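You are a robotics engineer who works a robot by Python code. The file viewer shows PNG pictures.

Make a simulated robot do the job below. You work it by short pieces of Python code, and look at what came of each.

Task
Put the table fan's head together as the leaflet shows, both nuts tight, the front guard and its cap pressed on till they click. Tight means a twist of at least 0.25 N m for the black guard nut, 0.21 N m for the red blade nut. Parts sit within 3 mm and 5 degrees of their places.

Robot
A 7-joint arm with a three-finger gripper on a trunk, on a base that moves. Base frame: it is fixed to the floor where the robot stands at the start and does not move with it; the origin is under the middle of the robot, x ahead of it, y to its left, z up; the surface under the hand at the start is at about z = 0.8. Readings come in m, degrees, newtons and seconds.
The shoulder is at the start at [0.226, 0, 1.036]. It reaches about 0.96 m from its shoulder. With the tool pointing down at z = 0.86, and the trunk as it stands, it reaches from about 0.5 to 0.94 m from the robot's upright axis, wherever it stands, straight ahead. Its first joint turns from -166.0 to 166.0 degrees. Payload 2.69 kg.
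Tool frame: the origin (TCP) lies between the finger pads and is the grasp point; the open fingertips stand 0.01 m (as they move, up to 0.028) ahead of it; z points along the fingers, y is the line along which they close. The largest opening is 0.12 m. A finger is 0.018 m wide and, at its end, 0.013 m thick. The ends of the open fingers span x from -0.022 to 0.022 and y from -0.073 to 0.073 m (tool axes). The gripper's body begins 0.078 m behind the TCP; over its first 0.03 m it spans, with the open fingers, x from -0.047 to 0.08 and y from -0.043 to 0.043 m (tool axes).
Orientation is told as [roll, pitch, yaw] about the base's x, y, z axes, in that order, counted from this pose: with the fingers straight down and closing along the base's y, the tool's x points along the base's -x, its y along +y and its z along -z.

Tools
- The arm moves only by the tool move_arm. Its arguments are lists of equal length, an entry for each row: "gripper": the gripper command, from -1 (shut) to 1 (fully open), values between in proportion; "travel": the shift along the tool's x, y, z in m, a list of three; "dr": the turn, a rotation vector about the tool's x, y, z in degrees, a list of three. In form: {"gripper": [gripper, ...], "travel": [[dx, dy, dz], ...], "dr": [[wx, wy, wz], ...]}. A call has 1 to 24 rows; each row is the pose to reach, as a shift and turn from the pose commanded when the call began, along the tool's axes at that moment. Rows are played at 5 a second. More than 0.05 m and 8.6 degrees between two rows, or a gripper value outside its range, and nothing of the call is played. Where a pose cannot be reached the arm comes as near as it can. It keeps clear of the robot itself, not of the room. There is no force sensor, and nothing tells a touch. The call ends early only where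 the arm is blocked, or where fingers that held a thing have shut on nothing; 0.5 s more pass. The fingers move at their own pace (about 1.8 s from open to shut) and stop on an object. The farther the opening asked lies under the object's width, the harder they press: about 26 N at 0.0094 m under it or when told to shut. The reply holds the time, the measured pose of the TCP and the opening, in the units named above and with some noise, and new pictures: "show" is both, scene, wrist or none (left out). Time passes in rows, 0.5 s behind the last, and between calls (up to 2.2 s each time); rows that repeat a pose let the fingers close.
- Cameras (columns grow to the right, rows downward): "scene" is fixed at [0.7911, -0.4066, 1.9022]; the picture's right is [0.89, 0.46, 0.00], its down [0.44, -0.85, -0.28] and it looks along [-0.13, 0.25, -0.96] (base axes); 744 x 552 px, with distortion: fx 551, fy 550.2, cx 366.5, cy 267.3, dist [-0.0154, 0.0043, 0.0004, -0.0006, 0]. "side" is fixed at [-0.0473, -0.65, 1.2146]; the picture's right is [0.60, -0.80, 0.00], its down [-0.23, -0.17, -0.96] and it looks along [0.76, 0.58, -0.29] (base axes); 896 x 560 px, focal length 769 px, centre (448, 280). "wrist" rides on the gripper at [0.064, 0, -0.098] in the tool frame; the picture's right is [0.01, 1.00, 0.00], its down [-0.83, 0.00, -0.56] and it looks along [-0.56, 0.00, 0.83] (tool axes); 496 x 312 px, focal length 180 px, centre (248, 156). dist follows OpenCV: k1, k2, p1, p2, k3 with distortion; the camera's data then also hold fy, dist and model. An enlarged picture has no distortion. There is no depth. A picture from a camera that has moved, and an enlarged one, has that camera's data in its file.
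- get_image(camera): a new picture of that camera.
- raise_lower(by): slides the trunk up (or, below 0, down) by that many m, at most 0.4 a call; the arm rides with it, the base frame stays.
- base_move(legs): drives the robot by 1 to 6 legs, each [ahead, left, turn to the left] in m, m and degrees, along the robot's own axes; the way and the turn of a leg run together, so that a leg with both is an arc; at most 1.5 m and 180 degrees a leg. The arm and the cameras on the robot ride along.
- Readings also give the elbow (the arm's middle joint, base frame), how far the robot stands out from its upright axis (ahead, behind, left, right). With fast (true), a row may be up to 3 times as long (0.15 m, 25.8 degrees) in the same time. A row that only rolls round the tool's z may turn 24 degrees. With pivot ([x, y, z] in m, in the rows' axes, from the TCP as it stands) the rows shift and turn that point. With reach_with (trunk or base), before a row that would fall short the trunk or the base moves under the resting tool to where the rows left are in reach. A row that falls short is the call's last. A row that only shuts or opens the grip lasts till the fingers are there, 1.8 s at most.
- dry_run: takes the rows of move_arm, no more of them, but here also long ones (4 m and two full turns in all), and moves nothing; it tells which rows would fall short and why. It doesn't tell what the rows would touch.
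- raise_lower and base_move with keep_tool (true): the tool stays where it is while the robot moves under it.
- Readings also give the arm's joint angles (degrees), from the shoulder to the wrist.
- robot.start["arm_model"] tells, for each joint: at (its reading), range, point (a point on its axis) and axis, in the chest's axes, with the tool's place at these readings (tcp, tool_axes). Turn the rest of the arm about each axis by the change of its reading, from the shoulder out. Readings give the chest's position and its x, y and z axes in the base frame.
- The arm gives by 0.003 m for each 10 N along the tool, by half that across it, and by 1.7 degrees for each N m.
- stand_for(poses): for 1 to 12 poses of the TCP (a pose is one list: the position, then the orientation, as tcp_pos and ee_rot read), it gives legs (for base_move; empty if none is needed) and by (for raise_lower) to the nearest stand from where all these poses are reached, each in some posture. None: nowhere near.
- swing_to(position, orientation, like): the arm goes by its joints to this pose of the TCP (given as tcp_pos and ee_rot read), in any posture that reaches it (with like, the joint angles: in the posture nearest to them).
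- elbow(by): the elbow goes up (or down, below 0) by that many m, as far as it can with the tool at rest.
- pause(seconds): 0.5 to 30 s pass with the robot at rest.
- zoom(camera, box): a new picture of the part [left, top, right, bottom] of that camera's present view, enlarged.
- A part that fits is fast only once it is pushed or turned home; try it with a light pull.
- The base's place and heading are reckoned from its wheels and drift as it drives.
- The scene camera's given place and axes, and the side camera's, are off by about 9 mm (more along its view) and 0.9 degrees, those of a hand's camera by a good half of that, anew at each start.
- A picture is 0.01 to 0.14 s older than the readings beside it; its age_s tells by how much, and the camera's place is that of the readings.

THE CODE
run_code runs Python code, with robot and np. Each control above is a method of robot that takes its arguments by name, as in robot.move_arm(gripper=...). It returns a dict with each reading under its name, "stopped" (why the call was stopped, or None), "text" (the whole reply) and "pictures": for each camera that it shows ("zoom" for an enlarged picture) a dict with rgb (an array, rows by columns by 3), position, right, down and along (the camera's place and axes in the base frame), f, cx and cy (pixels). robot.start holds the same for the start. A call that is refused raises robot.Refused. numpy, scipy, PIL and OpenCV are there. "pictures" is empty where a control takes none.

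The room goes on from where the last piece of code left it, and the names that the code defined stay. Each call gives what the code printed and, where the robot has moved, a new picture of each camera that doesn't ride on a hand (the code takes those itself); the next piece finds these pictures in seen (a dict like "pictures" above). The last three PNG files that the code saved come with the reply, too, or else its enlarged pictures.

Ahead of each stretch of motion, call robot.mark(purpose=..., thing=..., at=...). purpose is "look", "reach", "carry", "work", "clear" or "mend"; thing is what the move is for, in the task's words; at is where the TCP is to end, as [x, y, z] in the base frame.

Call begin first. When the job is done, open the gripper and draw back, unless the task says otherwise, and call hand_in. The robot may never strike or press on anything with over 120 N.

Request:
begin()

```text
The code runs in /workdir/runs/start0.
time_s: 0.0
tcp_pos: [0.4059, -0.2607, 1.1053]
ee_rot: [0.0, 0.0, 0.0]
grip_width: 0.1201
joint angles: [-8.7, 109.5, 49.6, 116.4, -128.5, -113.4, -123.3]
elbow: [0.5599, 0.0246, 1.1768]
trunk travel left (down, up): [-0.613, 0.0]
robot x, y, heading: [0.0017, 0.0003, 0.0]
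stands out: [0.634, 0.306, 0.306, 0.342]
chest position: [0.1265, 0.0002, 1.0375]
chest axes: [[1.0, 0.0, 0.0], [0.0, 1.0, 0.0], [0.0, 0.0, 1.0]]
at 0 s; pictures: scene, side
```

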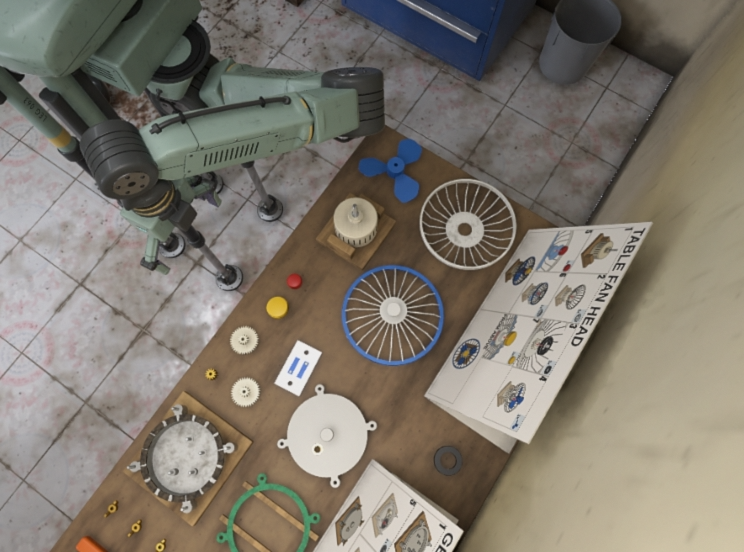

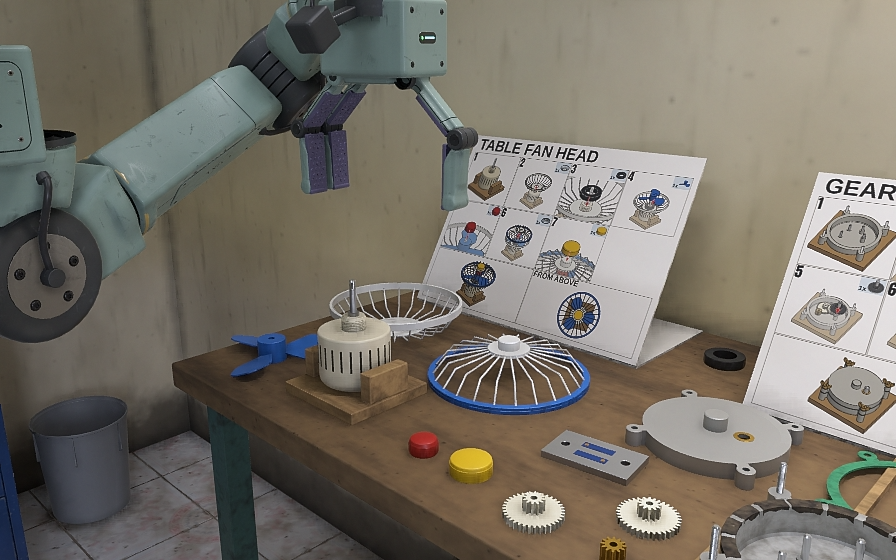

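```python
from PIL import Image
import cv2
print(robot.start.keys())
print(robot.start["arm_model"])
def sv(p,name): Image.fromarray(p['rgb']).save(name)
r=robot.zoom(camera='side',box=[420,125,720,375]); print(r['text']); sv(r['pictures']['zoom'],'a.png')
r=robot.zoom(camera='scene',box=[420,210,660,450]); z=r['pictures']['zoom']; Image.fromarray(z['rgb']).rotate(115,expand=True).save('b.png')
print({k:v for k,v in z.items() if k!='rgb'}, z['rgb'].shape)
```

```text
dict_keys(['stopped', 'text', 'time_s', 'tcp_pos', 'ee_rot', 'grip_width', 'joint angles', 'elbow', 'trunk travel left (down, up)', 'robot x, y, heading', 'stands out', 'chest position', 'chest axes', 'pictures', 'arm_model'])
{'at': [-8.66, 109.52, 49.63, 116.44, -128.48, -113.43, -123.33], 'range': [[-164.0, 164.0], [-66.0, 124.0], [-147.0, 147.0], [2.0, 147.0], [-164.0, 164.0], [-115.0, 115.0], [-172.0, 172.0]], 'point': [[0.1, 0.0, 0.1], [0.1, 0.0, 0.0], [0.2006, 0.0153, 0.0361], [0.4319, 0.0234, 0.1418], [0.4018, -0.0728, 0.2078], [0.2785, -0.2605, 0.3052], [0.2785, -0.2605, 0.2352]], 'axis': [[0.0, 0.0, -1.0], [0.1506, -0.9886, 0.0], [0.9318, 0.142, 0.3341], [0.3492, -0.602, -0.7181], [-0.5037, -0.7668, 0.3978], [-0.8358, 0.549, -0.0002], [0.0001, -0.0002, -1.0]], 'slides': [False, False, False, False, False, False, False], 'tcp': [0.2785, -0.2606, 0.0698], 'tool_axes': [[-1.0, -0.0006, -0.0001], [-0.0006, 1.0, -0.0002], [0.0001, -0.0002, -1.0]]}
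2.24 times; it has an f, cx and cy of its own
{'position': array([ 0.7911, -0.4066,  1.9022]), 'right': array([0.8891, 0.4577, 0.    ]), 'down': array([ 0.4392, -0.8531, -0.2816]), 'along': array([-0.1289,  0.2503, -0.9595]), 'f': 1257.5, 'cx': -26.2, 'cy': 131.6, 'age_s': 0.028} (552, 744, 3)
at 0 s; pictures: a.png, b.png
```

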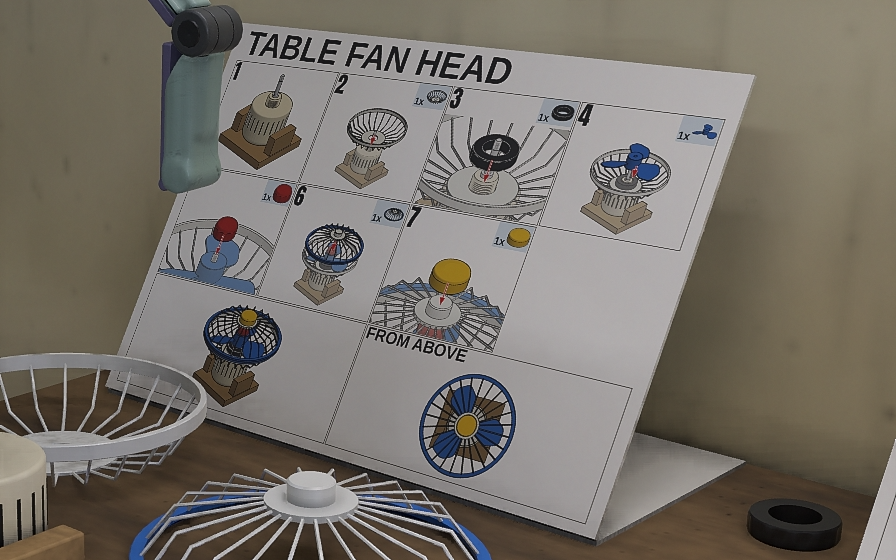

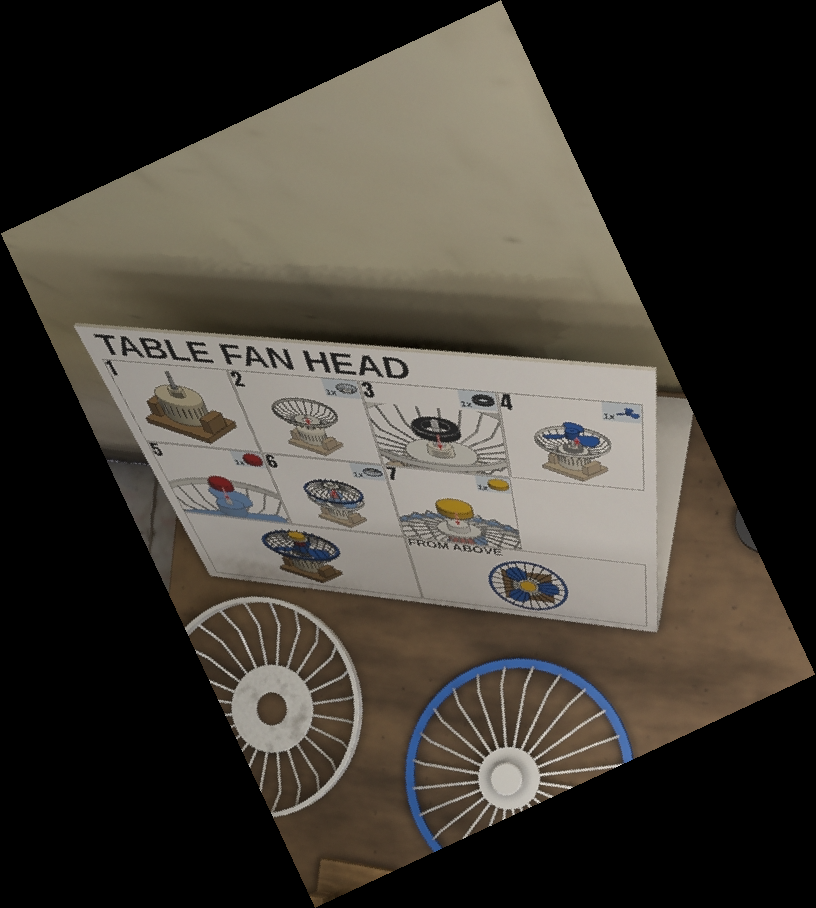

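```python
def zm(cam,box,name=None):
    r=robot.zoom(camera=cam,box=[int(b) for b in box]); z=r['pictures']['zoom']
    if name: sv(z,name)
    return z
zm('side',[465,148,585,223],'a.png');zm('side',[555,160,700,250],'b.png');zm('side',[435,200,615,312],'c.png')
```

```text
at 0 s; pictures: a.png, b.png, c.png
```

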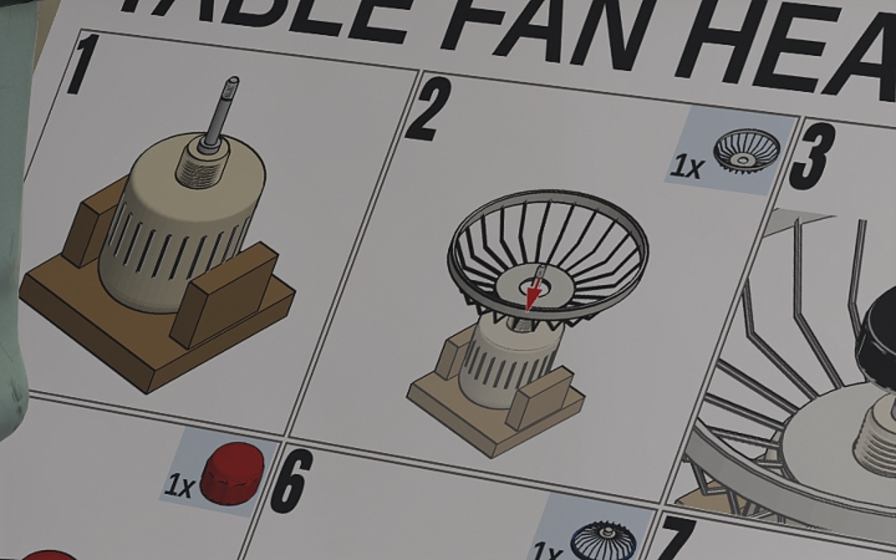

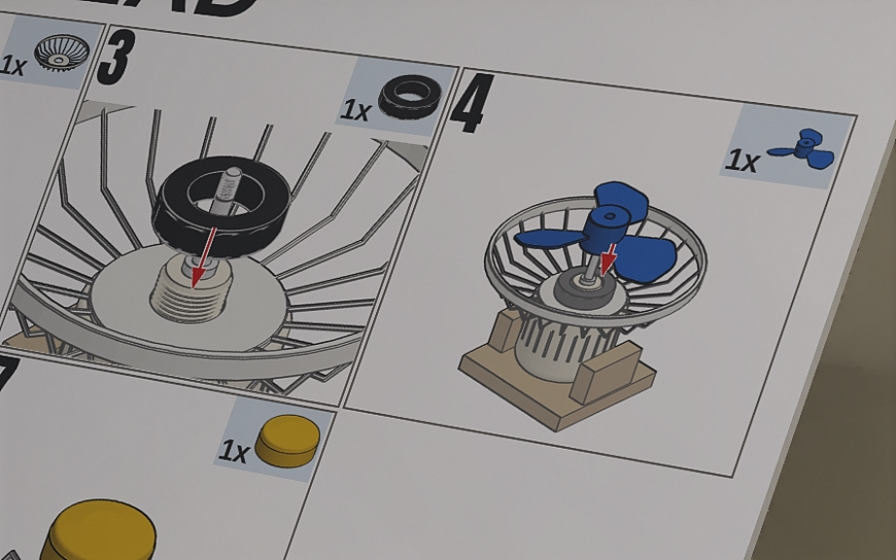

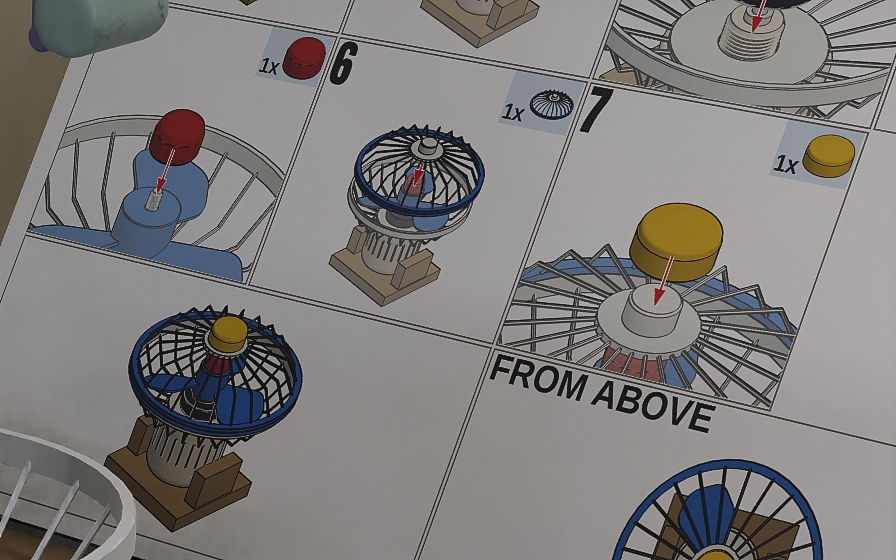

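```python
sA=zm('side',[270,270,450,390],'a.png');sB=zm('side',[215,310,345,390],'b.png');sC=zm('side',[420,320,600,430],'c.png')
```

```text
at 0 s; pictures: a.png, b.png, c.png
```

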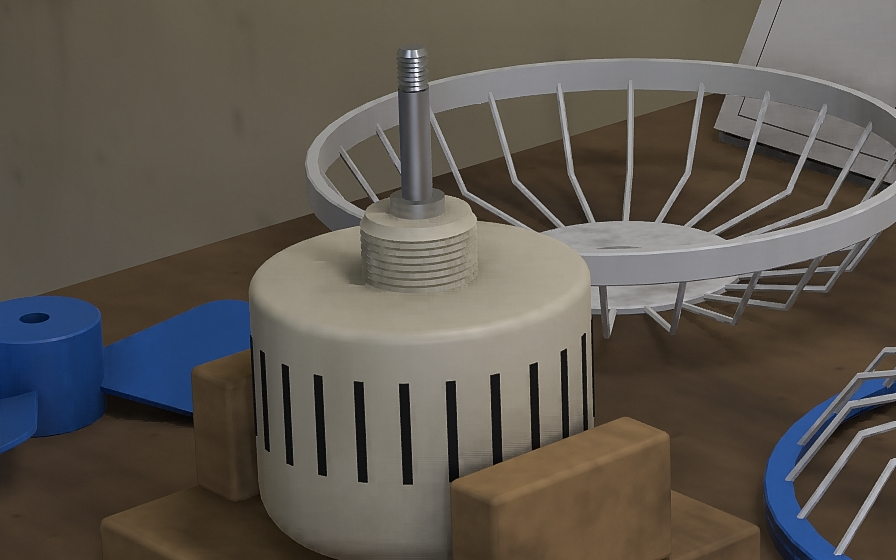

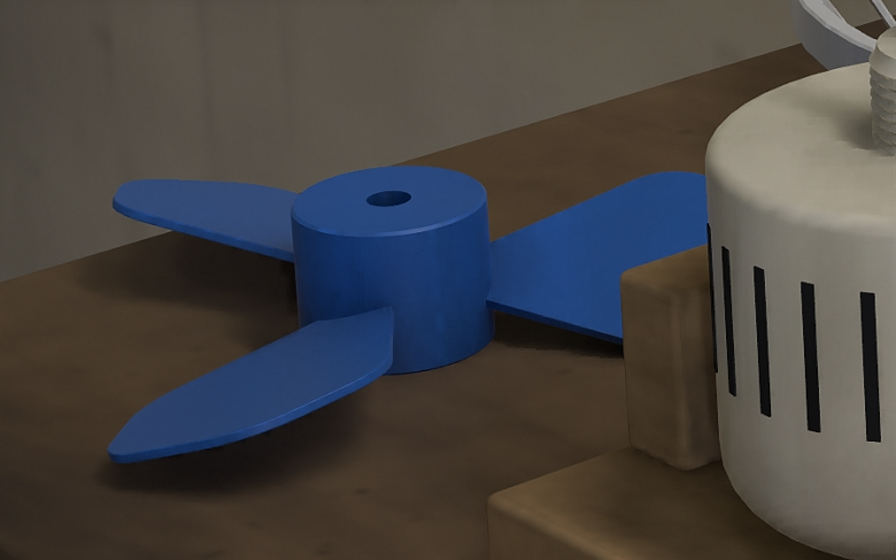

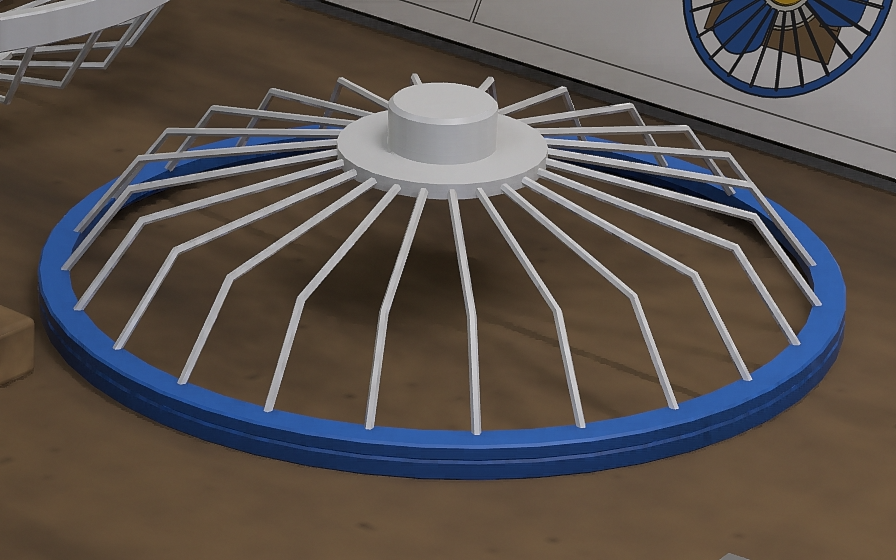

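```python
cA=zm('scene',[295,180,419,272],'a.png');cB=zm('scene',[330,125,454,217],'b.png');cC=zm('scene',[400,172,540,276],'c.png')
```

```text
at 0 s; pictures: a.png, b.png, c.png
```

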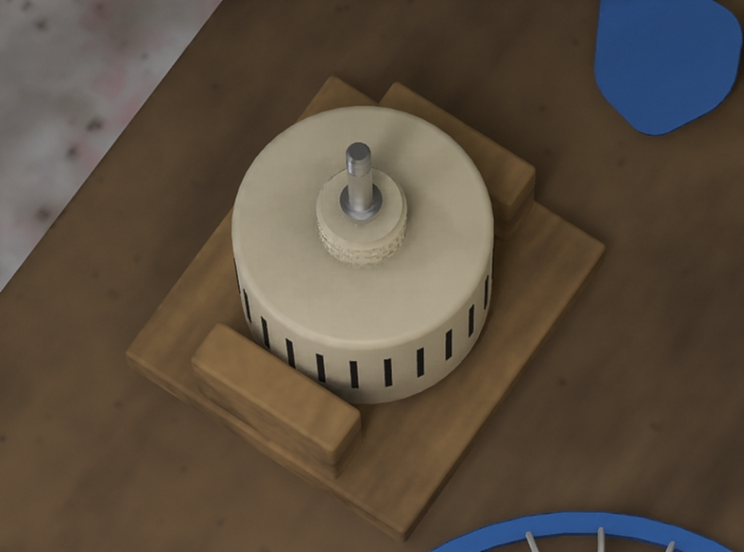

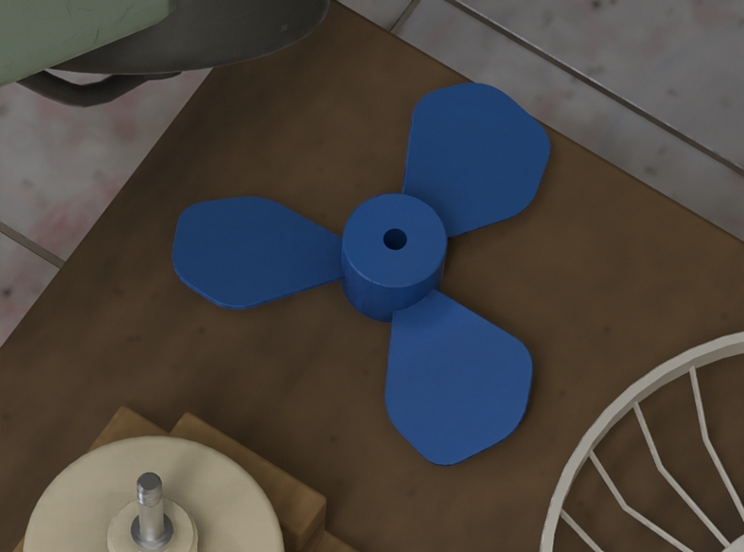

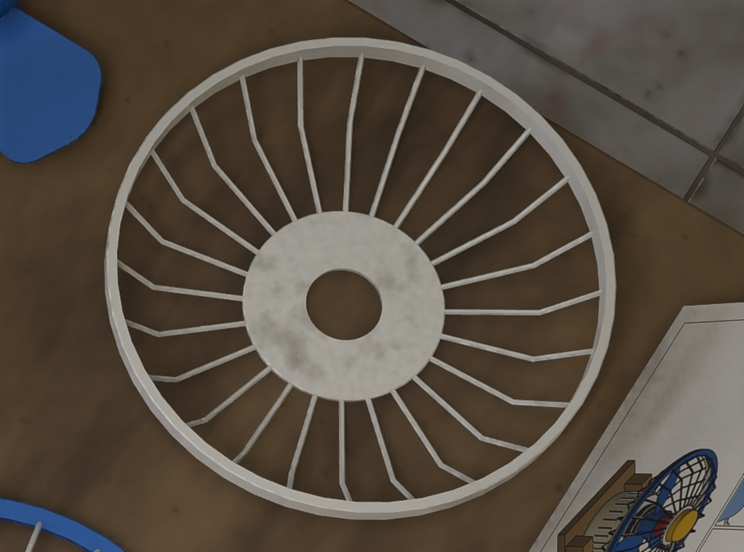

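```python
sD=zm('side',[390,415,520,495],'a.png');sE=zm('side',[660,320,790,400],'b.png');sF=zm('side',[260,50,500,220],'c.png')
```

```text
at 0 s; pictures: a.png, b.png, c.png
```

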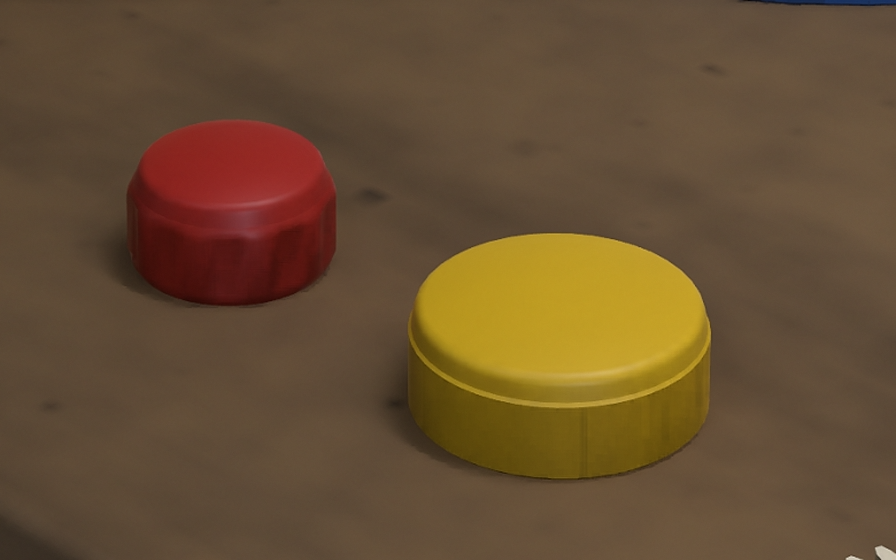

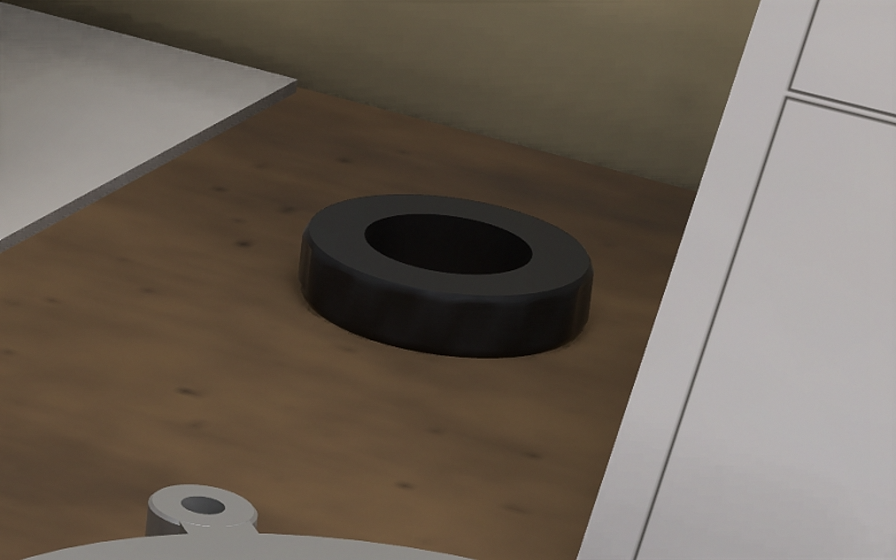

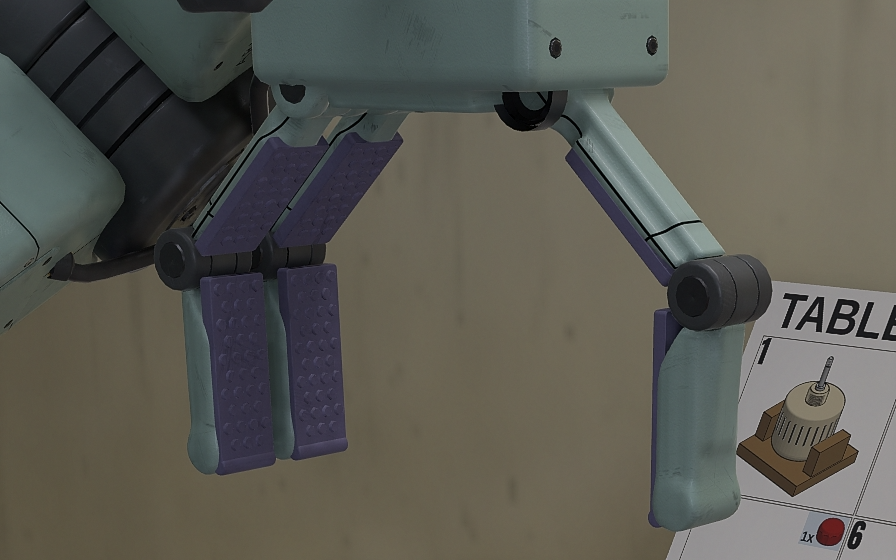

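```python
cD=zm('scene',[225,250,349,342],'a.png');cE=zm('scene',[390,410,514,502],'b.png');cF=zm('scene',[320,258,470,370],'c.png')
```

```text
at 0 s; pictures: a.png, b.png, c.png
```

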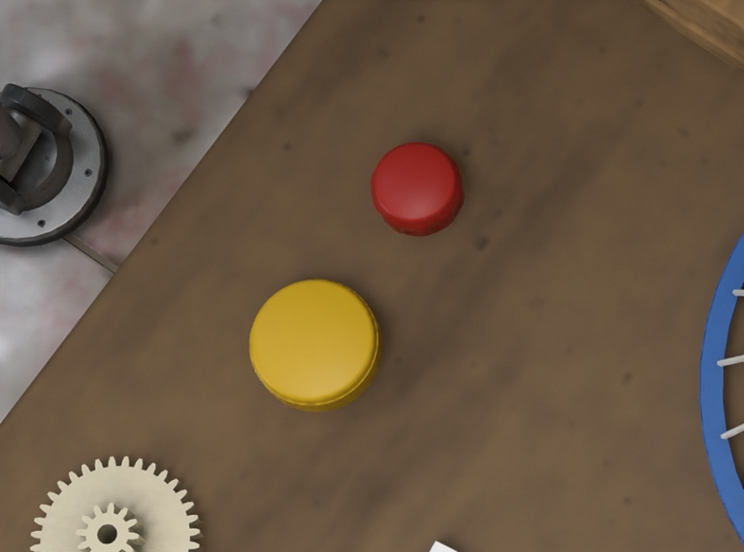

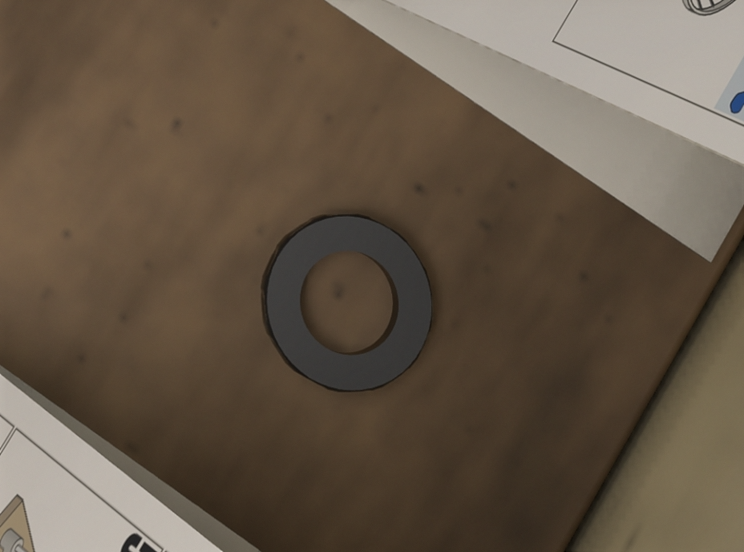

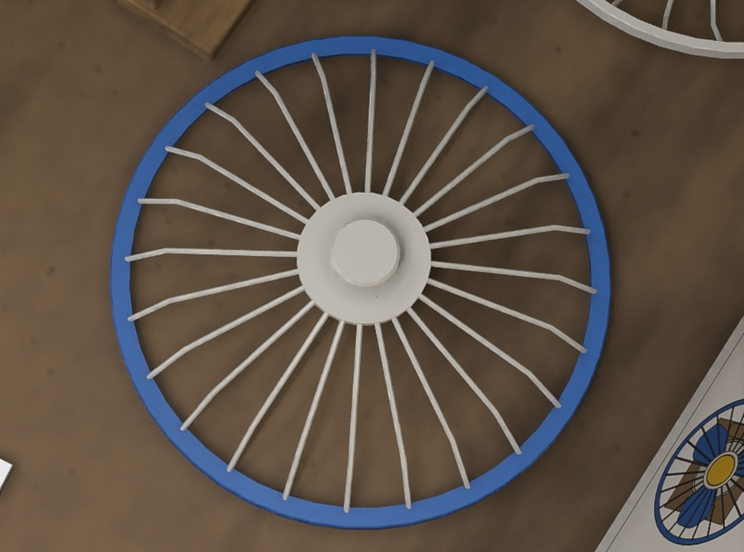

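```python
r=robot.get_image(camera='wrist');print(r['text']);w0=r['pictures']['wrist'];print({k:v for k,v in w0.items() if k!='rgb'})
Image.fromarray(w0['rgb']).resize((992,624),Image.LANCZOS).save('a.png')
cG=zm('scene',[100,170,240,290],'b.png')
for k,p in robot.start['pictures'].items(): print(k,{k:v for k,v in p.items() if k!='rgb'})
print(r.keys())
```

```text
taken
{'position': array([ 0.3402, -0.2609,  1.205 ]), 'right': array([-6.e-03,  1.e+00, -9.e-04]), 'down': array([0.8315, 0.0054, 0.5556]), 'along': array([ 0.5556,  0.0026, -0.8315]), 'f': 179.6, 'cx': 248.0, 'cy': 156.0, 'age_s': 0.027}
scene {'position': array([ 0.7911, -0.4066,  1.9022]), 'right': array([0.8891, 0.4577, 0.    ]), 'down': array([ 0.4392, -0.8531, -0.2816]), 'along': array([-0.1289,  0.2503, -0.9595]), 'f': 551.0, 'cx': 366.5, 'cy': 267.3, 'fy': 550.2, 'dist': array([-0.0154,  0.0043,  0.0004, -0.0006,  0.    ]), 'model': 'radial', 'age_s': 0.028}
wrist {'position': array([ 0.3402, -0.2609,  1.205 ]), 'right': array([-6.e-03,  1.e+00, -9.e-04]), 'down': array([0.8315, 0.0054, 0.5556]), 'along': array([ 0.5556,  0.0026, -0.8315]), 'f': 179.6, 'cx': 248.0, 'cy': 156.0, 'age_s': 0.027}
side {'position': array([-0.0473, -0.65  ,  1.2146]), 'right': array([ 0.6038, -0.7971,  0.    ]), 'down': array([-0.2273, -0.1722, -0.9585]), 'along': array([ 0.764 ,  0.5788, -0.2852]), 'f': 769.3, 'cx': 448.0, 'cy': 280.0, 'age_s': 0.033}
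dict_keys(['stopped', 'text', 'taken', 'pictures'])
at 0 s; pictures: a.png, b.png
```

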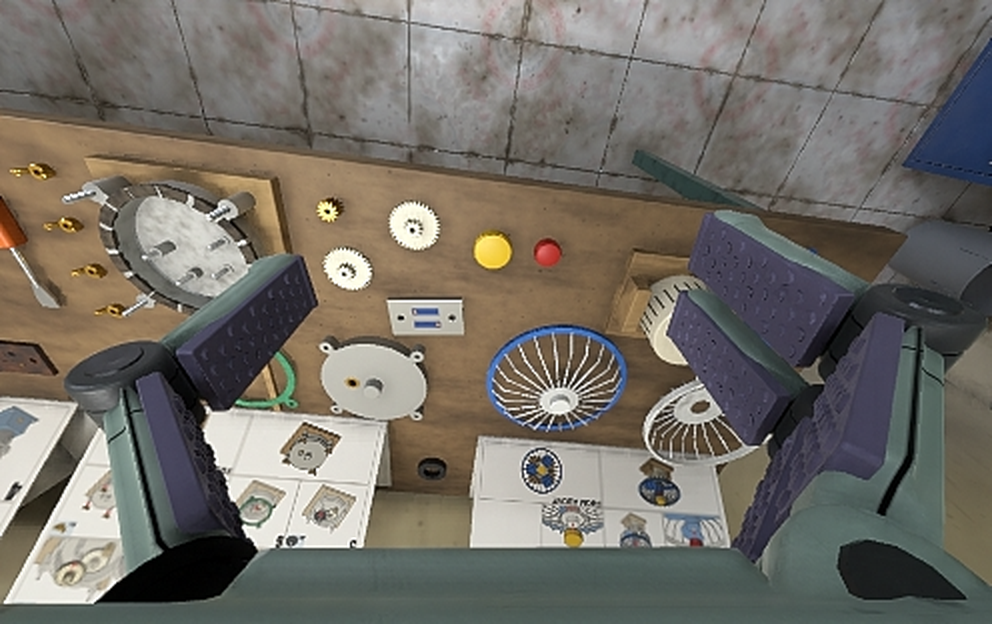

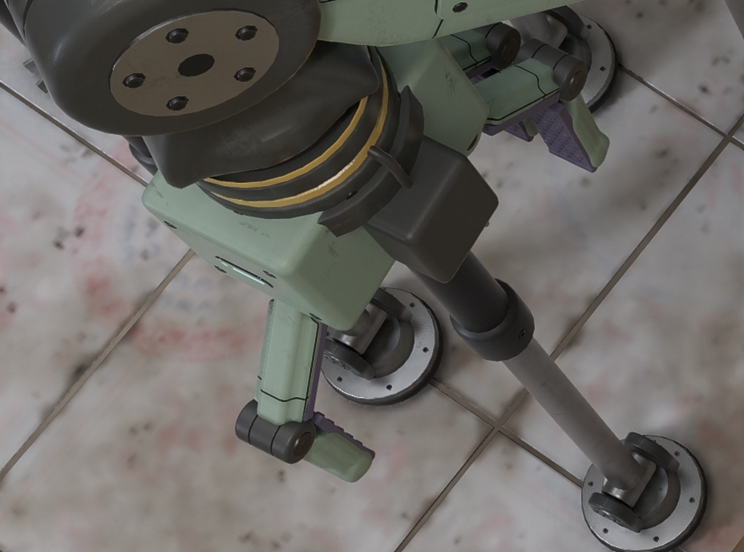

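```python
from scipy.spatial.transform import Rotation as Rot
from scipy.optimize import least_squares
np.set_printoptions(precision=4,suppress=True,linewidth=150)
def camR(p): return np.array([p['right'],p['down'],p['along']],float)
def ray(p,uv):
    d=np.array([(uv[0]-p['cx'])/p['f'],(uv[1]-p['cy'])/p.get('fy',p['f']),1.0])
    d=camR(p).T@d
    return np.array(p['position'],float),d/np.linalg.norm(d)
def proj(p,X):
    X=np.atleast_2d(X); c=(X-p['position'])@camR(p).T
    x=c[:,0]/c[:,2];y=c[:,1]/c[:,2]
    if 'dist' in p:
        k1,k2,p1,p2,k3=p['dist'];r2=x*x+y*y;k=1+k1*r2+k2*r2**2+k3*r2**3
        x,y=x*k+2*p1*x*y+p2*(r2+2*x*x),y*k+p1*(r2+2*y*y)+2*p2*x*y
    return np.c_[p['f']*x+p['cx'],p.get('fy',p['f'])*y+p['cy']]
def tri(obs):
    A=np.zeros((3,3));b=np.zeros(3);rs=[ray(p,uv) for p,uv in obs]
    for o,d in rs:
        M=np.eye(3)-np.outer(d,d);A+=M;b+=M@o
    X=np.linalg.solve(A,b)
    return X,[round(float(np.linalg.norm(np.cross(X-o,d)))*1000,1) for o,d in rs]
def onz(p,uv,z):
    o,d=ray(p,uv);return o+d*(z-o[2])/d[2]
F={'shaft':[(sA,(412,50)),(cA,(358,152))],'blade':[(sB,(389,198)),(cB,(395,239))],'boss':[(sC,(442,101)),(cF,(365,251))],
'red':[(sD,(232,161)),(cD,(416,181))],'yel':[(sD,(560,303)),(cD,(313,339))],'black':[(sE,(448,243)),(cE,(349,302))]}
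for k,o in F.items(): print(k,*tri(o))
for n,p in dict(sA=sA,sB=sB,sC=sC,sD=sD,sE=sE,sF=sF,cA=cA,cB=cB,cC=cC).items(): print(n,p['f'],p['cx'],p['cy'])
print(onz(cC,(344,304),0.803))
wA=zm('wrist',[220,100,303,152],'a.png');wB=zm('wrist',[235,150,400,254],'b.png');wC=zm('wrist',[140,80,260,155],'c.png')
```

```text
shaft [ 0.5801 -0.05    0.9519] [13.6, 13.6]
blade [0.5902 0.1147 0.8386] [14.2, 14.2]
boss [ 0.73   -0.1738  0.8635] [13.5, 13.5]
red [ 0.5209 -0.2042  0.8236] [13.9, 13.9]
yel [ 0.5177 -0.2676  0.8231] [13.7, 13.7]
black [ 0.9486 -0.3767  0.8236] [11.8, 11.8]
sA 3590.0 858.7 46.7
sB 5302.2 1605.9 -202.5
sC 3829.4 139.4 -192.9
sD 5302.2 399.8 -926.2
sE 5302.2 -1461.2 -271.4
sF 2534.1 672.0 757.6
cA 3295.1 428.7 523.3
cB 3289.1 219.3 852.2
cC 2911.5 -176.2 505.5
[0.7906 0.0508 0.803 ]
at 0 s; pictures: a.png, b.png, c.png
```

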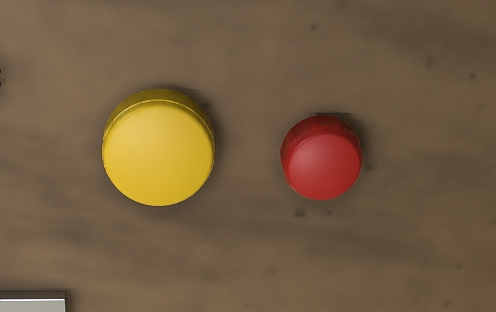

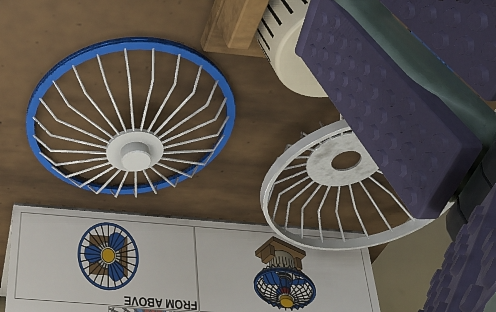

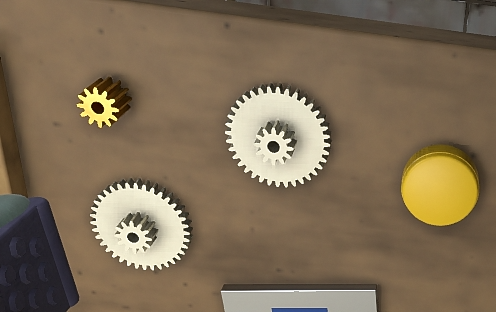

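```python
sG=zm('side',[490,425,706,560],'a.png');cH=zm('scene',[190,315,335,420],'b.png');wD=zm('wrist',[160,140,320,250],'c.png')
```

```text
at 0 s; pictures: a.png, b.png, c.png
```

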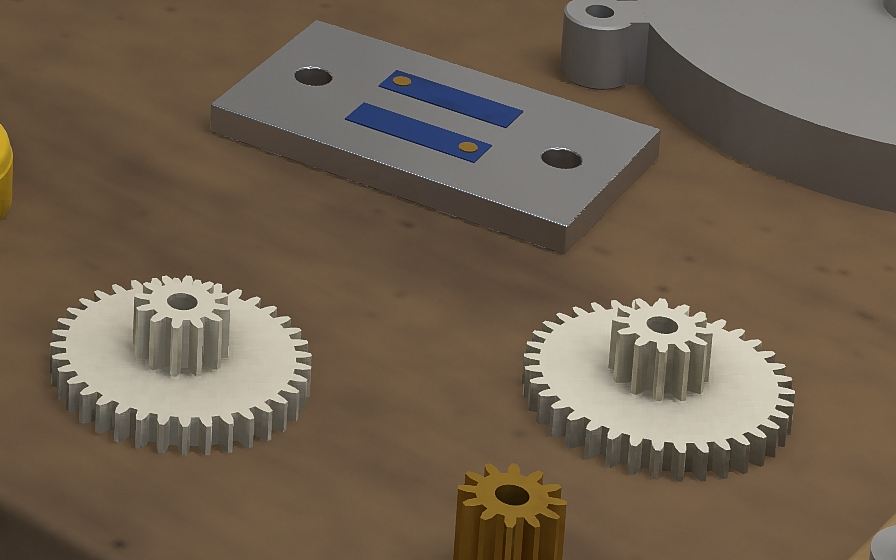

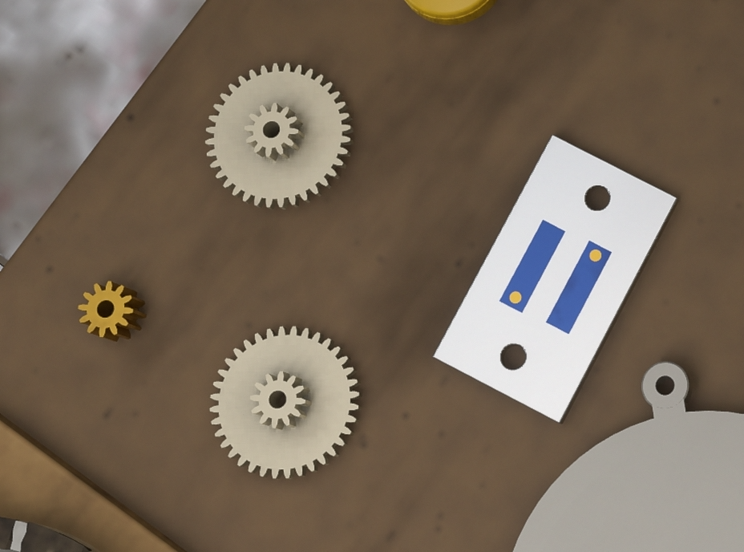

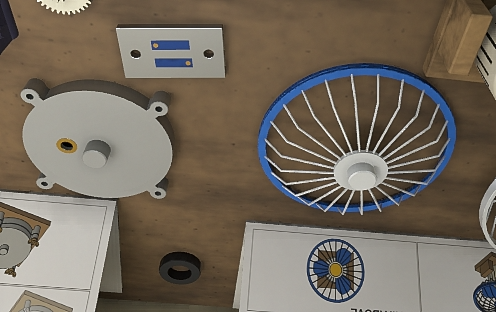

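```python
sH=zm('side',[500,255,720,385],'a.png');cI=zm('scene',[410,295,560,410],'b.png');wE=zm('wrist',[232,205,332,275],'c.png')
```

```text
at 0 s; pictures: a.png, b.png, c.png
```

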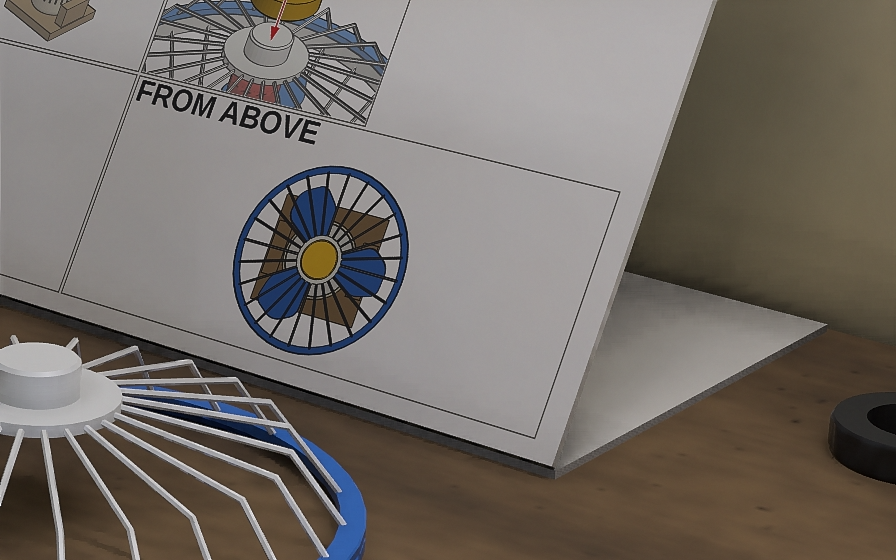

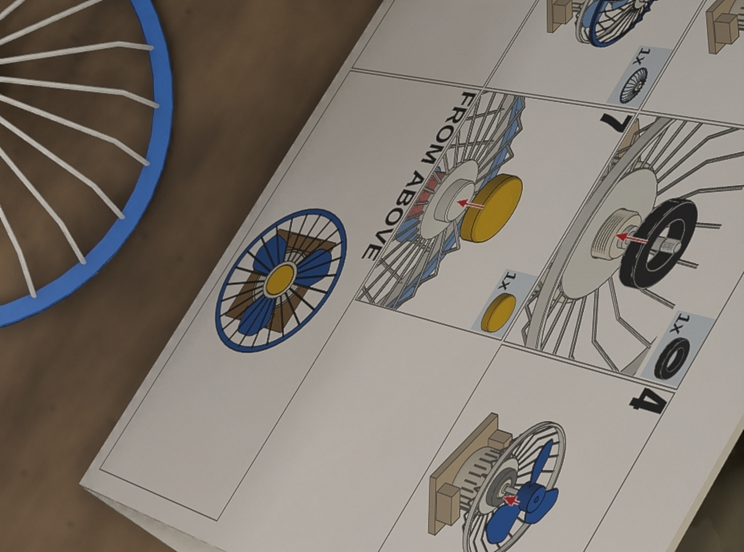

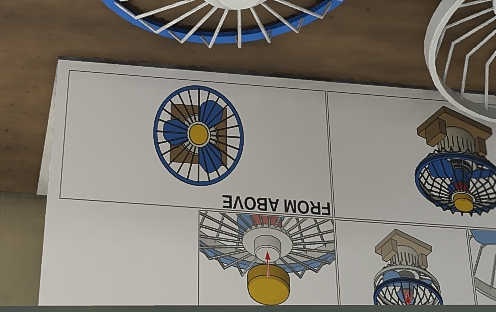

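```python
R0=np.diag([-1.,1,-1])
def Rtool(rpy): return Rot.from_euler('xyz',rpy,degrees=True).as_matrix()@R0
def rpy_of(R): return Rot.from_matrix(R@R0.T).as_euler('xyz',degrees=True)
def kind(p):
    pos=np.array(p['position'])
    if np.linalg.norm(pos-[0.7911,-0.4066,1.9022])<1e-3: return 'scene'
    if np.linalg.norm(pos-[-0.0473,-0.65,1.2146])<1e-3: return 'side'
    return 'wrist'
CAL={'scene':np.zeros(6),'side':np.zeros(6),'wrist':np.zeros(6)}
def orth(R):
    u,s,v=np.linalg.svd(R);return u@v
def cor(p,cal=None):
    c=(cal or CAL)[kind(p)]
    if '_R' not in p: p['_R']=orth(camR(p))
    R=p['_R']
    q=dict(p);q['position']=np.array(p['position'])+R.T@c[:3]
    Rn=Rot.from_rotvec(c[3:6]).as_matrix()@R
    q['right'],q['down'],q['along']=Rn
    return q
F['yel'].append((wA,(158,153)));F['red'].append((wA,(320,165)));F['boss'].append((wB,(136,160)));F['black'].append((wD,(180,271)))
F['g1']=[(sG,(182,301.5)),(cH,(271.5,129.5)),(wC,(273.5,147))]
F['g2']=[(sG,(662,324.5)),(cH,(277.5,399.5)),(wC,(133,237))]
F['g3']=[(sG,(512,494.5)),(cH,(105,309)),(wC,(97.5,107.5))]
F['ph1']=[(sG,(313,76)),(cH,(597,197.5)),(wD,(208,54))]
F['ph2']=[(sG,(561.5,158)),(cH,(513,356.5)),(wD,(135.5,54))]
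F['pd1']=[(sG,(402,81)),(cH,(595.5,255.5)),(wD,(188,63))]
F['pd2']=[(sG,(468,147)),(cH,(515.5,297.5)),(wD,(155,45.5))]
F['ear']=[(sG,(599.5,11.5)),(cH,(665,385)),(wD,(158.5,110))]
F['lc']=[(sH,(318.5,260)),(cI,(280.5,279.5)),(wE,(198,134))]
F['l1']=[(sH,(535,437)),(cI,(100,470)),(wE,(69,70))]
F['l2']=[(sH,(619.5,192)),(cI,(217,520.5)),(wE,(60.5,198))]
F['rg']=[(cC,(344,304)),(wB,(346,161))]
F['collar']=[(sA,(417,195)),(cA,(361,198))]
T0=np.array(robot.start['tcp_pos'])
GF=[(sF,(690,297),lambda g:(g[0],-g[1],g[2]),2),(sF,(172,259),lambda g:(g[0]+.013,g[1],g[2]),2),
(cG,(296,447),lambda g:(-g[0],-g[1],g[2]),3),(cG,(572,83),lambda g:(-g[0]-.013,g[1],g[2]),3),
(sF,(219,474),lambda g:(.022,.06,.01),4),(sF,(348,450),lambda g:(-.022,.06,.01),4)]
names=list(F)
def unpack(x):
    cal={'scene':x[0:6],'side':x[6:12],'wrist':x[12:18]};g=x[18:21];P={n:x[21+3*i:24+3*i] for i,n in enumerate(names)}
    return cal,g,P
def res(x):
    cal,g,P=unpack(x);r=[]
    for k,s in (('scene',1),('side',1),('wrist',.55)):
        r+=list(cal[k][:3]/(np.array([.006,.006,.01])*s))+list(cal[k][3:]/np.radians(.6*s))
    for n in names:
        for p,uv in F[n]: r+=list((proj(cor(p,cal),P[n])[0]-uv)/(1.0 if n!='collar' else 3))
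    for p,uv,fn,s in GF: r+=list((proj(cor(p,cal),T0+R0@np.array(fn(g)))[0]-uv)/s)
    r+=[(P['g1'][2]-P['g2'][2])/2e-4,(P['ph1'][2]-P['ph2'][2])/2e-4]
    r+=list((P['shaft']-P['collar'])[:2]/1e-4)
    return np.array(r)
x0=np.r_[np.zeros(18),.011,.068,-.05,np.concatenate([tri(F[n])[0] for n in names])]
s=least_squares(res,x0,x_scale=1e-3);cal,g,P=unpack(s.x)
cov=np.linalg.inv(s.jac.T@s.jac);sd=np.sqrt(np.diag(cov))
print(s.cost,len(s.fun),len(x0));print(np.round(s.fun,1))
for k in cal: print(k,cal[k][:3]*1000,np.degrees(cal[k][3:]))
print(g)
for i,n in enumerate(names): print(n,P[n],sd[21+3*i:24+3*i]*1000)
CAL.update({k:v.copy() for k,v in cal.items()})
```

```text
25.24082278640612 140 78
[ 0.7 -1.3 -0.  -0.4 -0.3 -0.5  1.5  1.3  0.8 -0.  -0.4  0.2  0.3  2.4  2.1 -1.   0.  -1.1 -0.1 -0.   0.1  0.1  0.1  0.1 -0.  -0.2  0.4  0.1 -0.1
 -0.6  0.4  0.2  0.2  0.2 -0.9  0.6  1.6  0.6 -0.9  0.4 -0.4  0.  -1.3  2.4 -0.6  0.2 -0.2  0.8 -0.3  1.7  0.1 -0.7  0.2 -0.2 -0.7 -0.9  0.   0.5
  0.5 -0.1  0.   0.   0.1  0.   0.2 -0.2 -0.2 -0.1  0.  -0.1  0.2  0.2  0.2 -0.9  0.  -0.2  0.1  0.  -0.2 -0.5  0.  -0.1  0.2 -0.1 -0.3 -0.5  0.2
 -0.1  0.  -0.1  0.3 -0.6  0.1 -0.3  0.1  0.2  0.2 -1.5  0.4 -0.4 -0.1  0.1  0.8 -1.   0.4  0.1  0.  -0.5  0.1 -0.  -0.  -0.3  0.2  0.  -0.3 -0.8
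  0.  -0.1 -0.3  0.  -0.1 -0.1 -0.2  0.3  0.3 -0.2 -0.2  0.2  0.1 -1.   0.5  0.2  0.7  0.   0.1  0.  -0.5  0.1 -0.  -0. ]
scene [ 4.212  -8.0976 -0.3807] [-0.2656 -0.1896 -0.2826]
side [8.8532 7.7737 7.9194] [-0.0218 -0.2609  0.121 ]
wrist [ 0.8739  7.8015 11.7346] [-0.3343  0.0161 -0.372 ]
[ 0.0102  0.0725 -0.0407]
shaft [ 0.5884 -0.0434  0.946 ] [2.0826 2.0463 1.7639]
blade [0.6    0.1231 0.8318] [2.6848 3.4806 2.7723]
boss [ 0.7366 -0.1695  0.857 ] [3.1938 1.7714 2.5758]
red [ 0.5268 -0.1993  0.8174] [1.8707 1.4117 2.6122]
yel [ 0.5227 -0.263   0.8171] [1.8358 1.3024 2.6085]
black [ 0.9532 -0.3749  0.8166] [4.923  2.5022 3.2955]
g1 [ 0.4956 -0.3513  0.8202] [1.7172 1.4658 2.605 ]
g2 [ 0.5497 -0.4381  0.8203] [2.0951 1.9459 2.6132]
g3 [ 0.4745 -0.4388  0.8211] [1.7511 1.8862 2.6224]
ph1 [ 0.6187 -0.3168  0.8099] [2.4343 1.5324 2.7367]
ph2 [ 0.6191 -0.3842  0.8099] [2.4545 1.7632 2.7376]
pd1 [ 0.6289 -0.3365  0.8106] [2.5014 1.5965 2.7475]
pd2 [ 0.6092 -0.3644  0.8105] [2.387  1.6656 2.7331]
ear [ 0.6769 -0.3677  0.8201] [2.8032 1.7891 2.723 ]
lc [ 0.8983 -0.1829  0.8474] [4.4843 2.1784 3.0224]
l1 [ 0.8676 -0.2795  0.8152] [4.254  2.0541 3.1286]
l2 [ 0.9095 -0.2846  0.8894] [4.4374 2.0892 2.7334]
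rg [0.7928 0.0648 0.8084] [3.9662 3.4348 3.5797]
collar [ 0.5884 -0.0434  0.9074] [2.0856 2.0488 2.1531]
at 0 s; pictures: none, as the robot has not moved
```

```python
from scipy.ndimage import map_coordinates, gaussian_filter
def circ(c,r,a,R=None):
    L=np.c_[r*np.cos(a),r*np.sin(a),0*a]
    return np.asarray(c)+(L if R is None else L@R.T)
def viewang(q,c): d=q['position']-np.asarray(c);return np.arctan2(d[1],d[0])
def edges(p,c,r,rng=(0,360),w=4,n=90,R=None,q=None,minstr=1.5):
    q=q or cor(p)
    if '_g' not in p: p['_g']=gaussian_filter(p['rgb'].astype(float),(0.8,0.8,0))
    a=viewang(q,c)+np.radians(np.linspace(rng[0],rng[1],n,endpoint=False))
    u=proj(q,circ(c,r,a,R));t=proj(q,circ(c,r,a+1e-3,R))-u;t/=np.linalg.norm(t,axis=1)[:,None];nn=np.c_[t[:,1],-t[:,0]]
    s=np.arange(-w-.5,w+.51,.25);out=[];H,W=p['rgb'].shape[:2]
    for ui,ni,ti in zip(u,nn,t):
        if not(w+2<ui[0]<W-w-2 and w+2<ui[1]<H-w-2): continue
        pr=0
        for k in(-1,0,1):
            pts=ui+s[:,None]*ni+k*ti
            pr=pr+np.stack([map_coordinates(p['_g'][...,ch],[pts[:,1],pts[:,0]],order=1) for ch in range(3)],1)/3
        g=np.linalg.norm(pr[4:]-pr[:-4],axis=1);i=np.argmax(g)
        if i in(0,len(g)-1) or g[i]<minstr: continue
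        lo,hi=max(0,i-3),min(len(g),i+4);ww=np.maximum(g[lo:hi]-.7*g[i],0)
        out.append(ui+ni*np.sum(ww*s[2:-2][lo:hi])/ww.sum())
    return np.array(out).reshape(-1,2)
def cdist(q,pts,c,r,R=None):
    # signed pixel distance from points to the projected circle
    if len(pts)==0: return np.zeros(0)
    Rm=np.eye(3) if R is None else R
    K=np.array([[q['f'],0,q['cx']],[0,q.get('fy',q['f']),q['cy']],[0,0,1]])
    Hm=K@camR(q)@np.c_[Rm[:,0],Rm[:,1],np.asarray(c)-q['position']]
    Hi=np.linalg.inv(Hm);C=Hi.T@np.diag([1,1,-r*r])@Hi
    x=np.c_[pts,np.ones(len(pts))];Cx=x@C
    return np.sum(Cx*x,1)/(2*np.linalg.norm(Cx[:,:2],axis=1))
def overlay(p,circs,name=None,pts=None,q=None,sc=1):
    q=q or cor(p);im=cv2.resize(p['rgb'],None,fx=sc,fy=sc,interpolation=cv2.INTER_CUBIC)
    for cc in circs:
        u=(proj(q,circ(cc[0],cc[1],np.linspace(0,2*np.pi,120),cc[2] if len(cc)>2 else None))+.5)*sc-.5
        for v in u: cv2.circle(im,(int(round(v[0])),int(round(v[1]))),0 if sc==1 else 1,(0,255,0),-1)
    if pts is not None:
        for v in (pts+.5)*sc-.5: cv2.circle(im,(int(round(v[0])),int(round(v[1]))),1,(255,0,255),-1)
    if name: Image.fromarray(im).save(name)
    return im
def fitpart(xy,circles,obs,ws=(6,3,2),fixz={},fixr={}):
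    # circles: name->(z,r); obs: (pic,name,range)
    ns=list(circles);x=np.r_[xy,np.ravel([circles[n] for n in ns])]
    def get(x,n): i=ns.index(n);return np.r_[x[:2],x[2+2*i]],x[3+2*i]
    xi=x.copy()
    for w in ws:
        E=[(cor(p),n,edges(p,*get(x,n),rng,w)) for p,n,rng in obs]
        def f(x): return np.concatenate([cdist(q,e,*get(x,n)) for q,n,e in E]+[(x-xi)/.01]+[[(get(x,n)[0][2]-z)/1e-6] for n,z in fixz.items()]+[[(get(x,n)[1]-get(x,m)[1])/1e-6] for n,m in fixr.items()])
        s=least_squares(f,x,loss='soft_l1',f_scale=.4,x_scale=1e-3);x=s.x
    print('xy',x[:2],{n:(round(get(x,n)[0][2],4),round(get(x,n)[1]*2000,2)) for n in ns},[(len(e),round(float(np.median(abs(cdist(q,e,*get(x,n))))),2)) for q,n,e in E])
    return {n:get(x,n) for n in ns},[(o[0],n,e) for o,(q,n,e) in zip(obs,E)]
def show(fit,p,name,sc=1):
    return overlay(p,list(fit[0].values()),name,np.vstack([e for pp,n,e in fit[1] if pp is p]+[np.zeros((0,2))]),sc=sc)
sI=zm('side',[322,262,472,356]);sM=zm('side',[278,270,428,364],'c.png')
fRG=fitpart(P['rg'][:2],{'hole':(.8055,.0153),'disc':(.8055,.040),'ro':(.846,.099),'ri':(.846,.095)},[(cC,'hole',(0,360)),(cC,'disc',(0,360)),(wB,'hole',(0,360))])
show(fRG,sI,'a.png');show(fRG,cC,'b.png')
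```

```text
xy [0.7926 0.0648] {'hole': (np.float64(0.8078), np.float64(30.27)), 'disc': (np.float64(0.8073), np.float64(81.17)), 'ro': (np.float64(0.846), np.float64(198.0)), 'ri': (np.float64(0.846), np.float64(190.0))} [(90, 0.28), (89, 0.2), (90, 0.16)]
at 0 s; pictures: c.png, a.png, b.png
```

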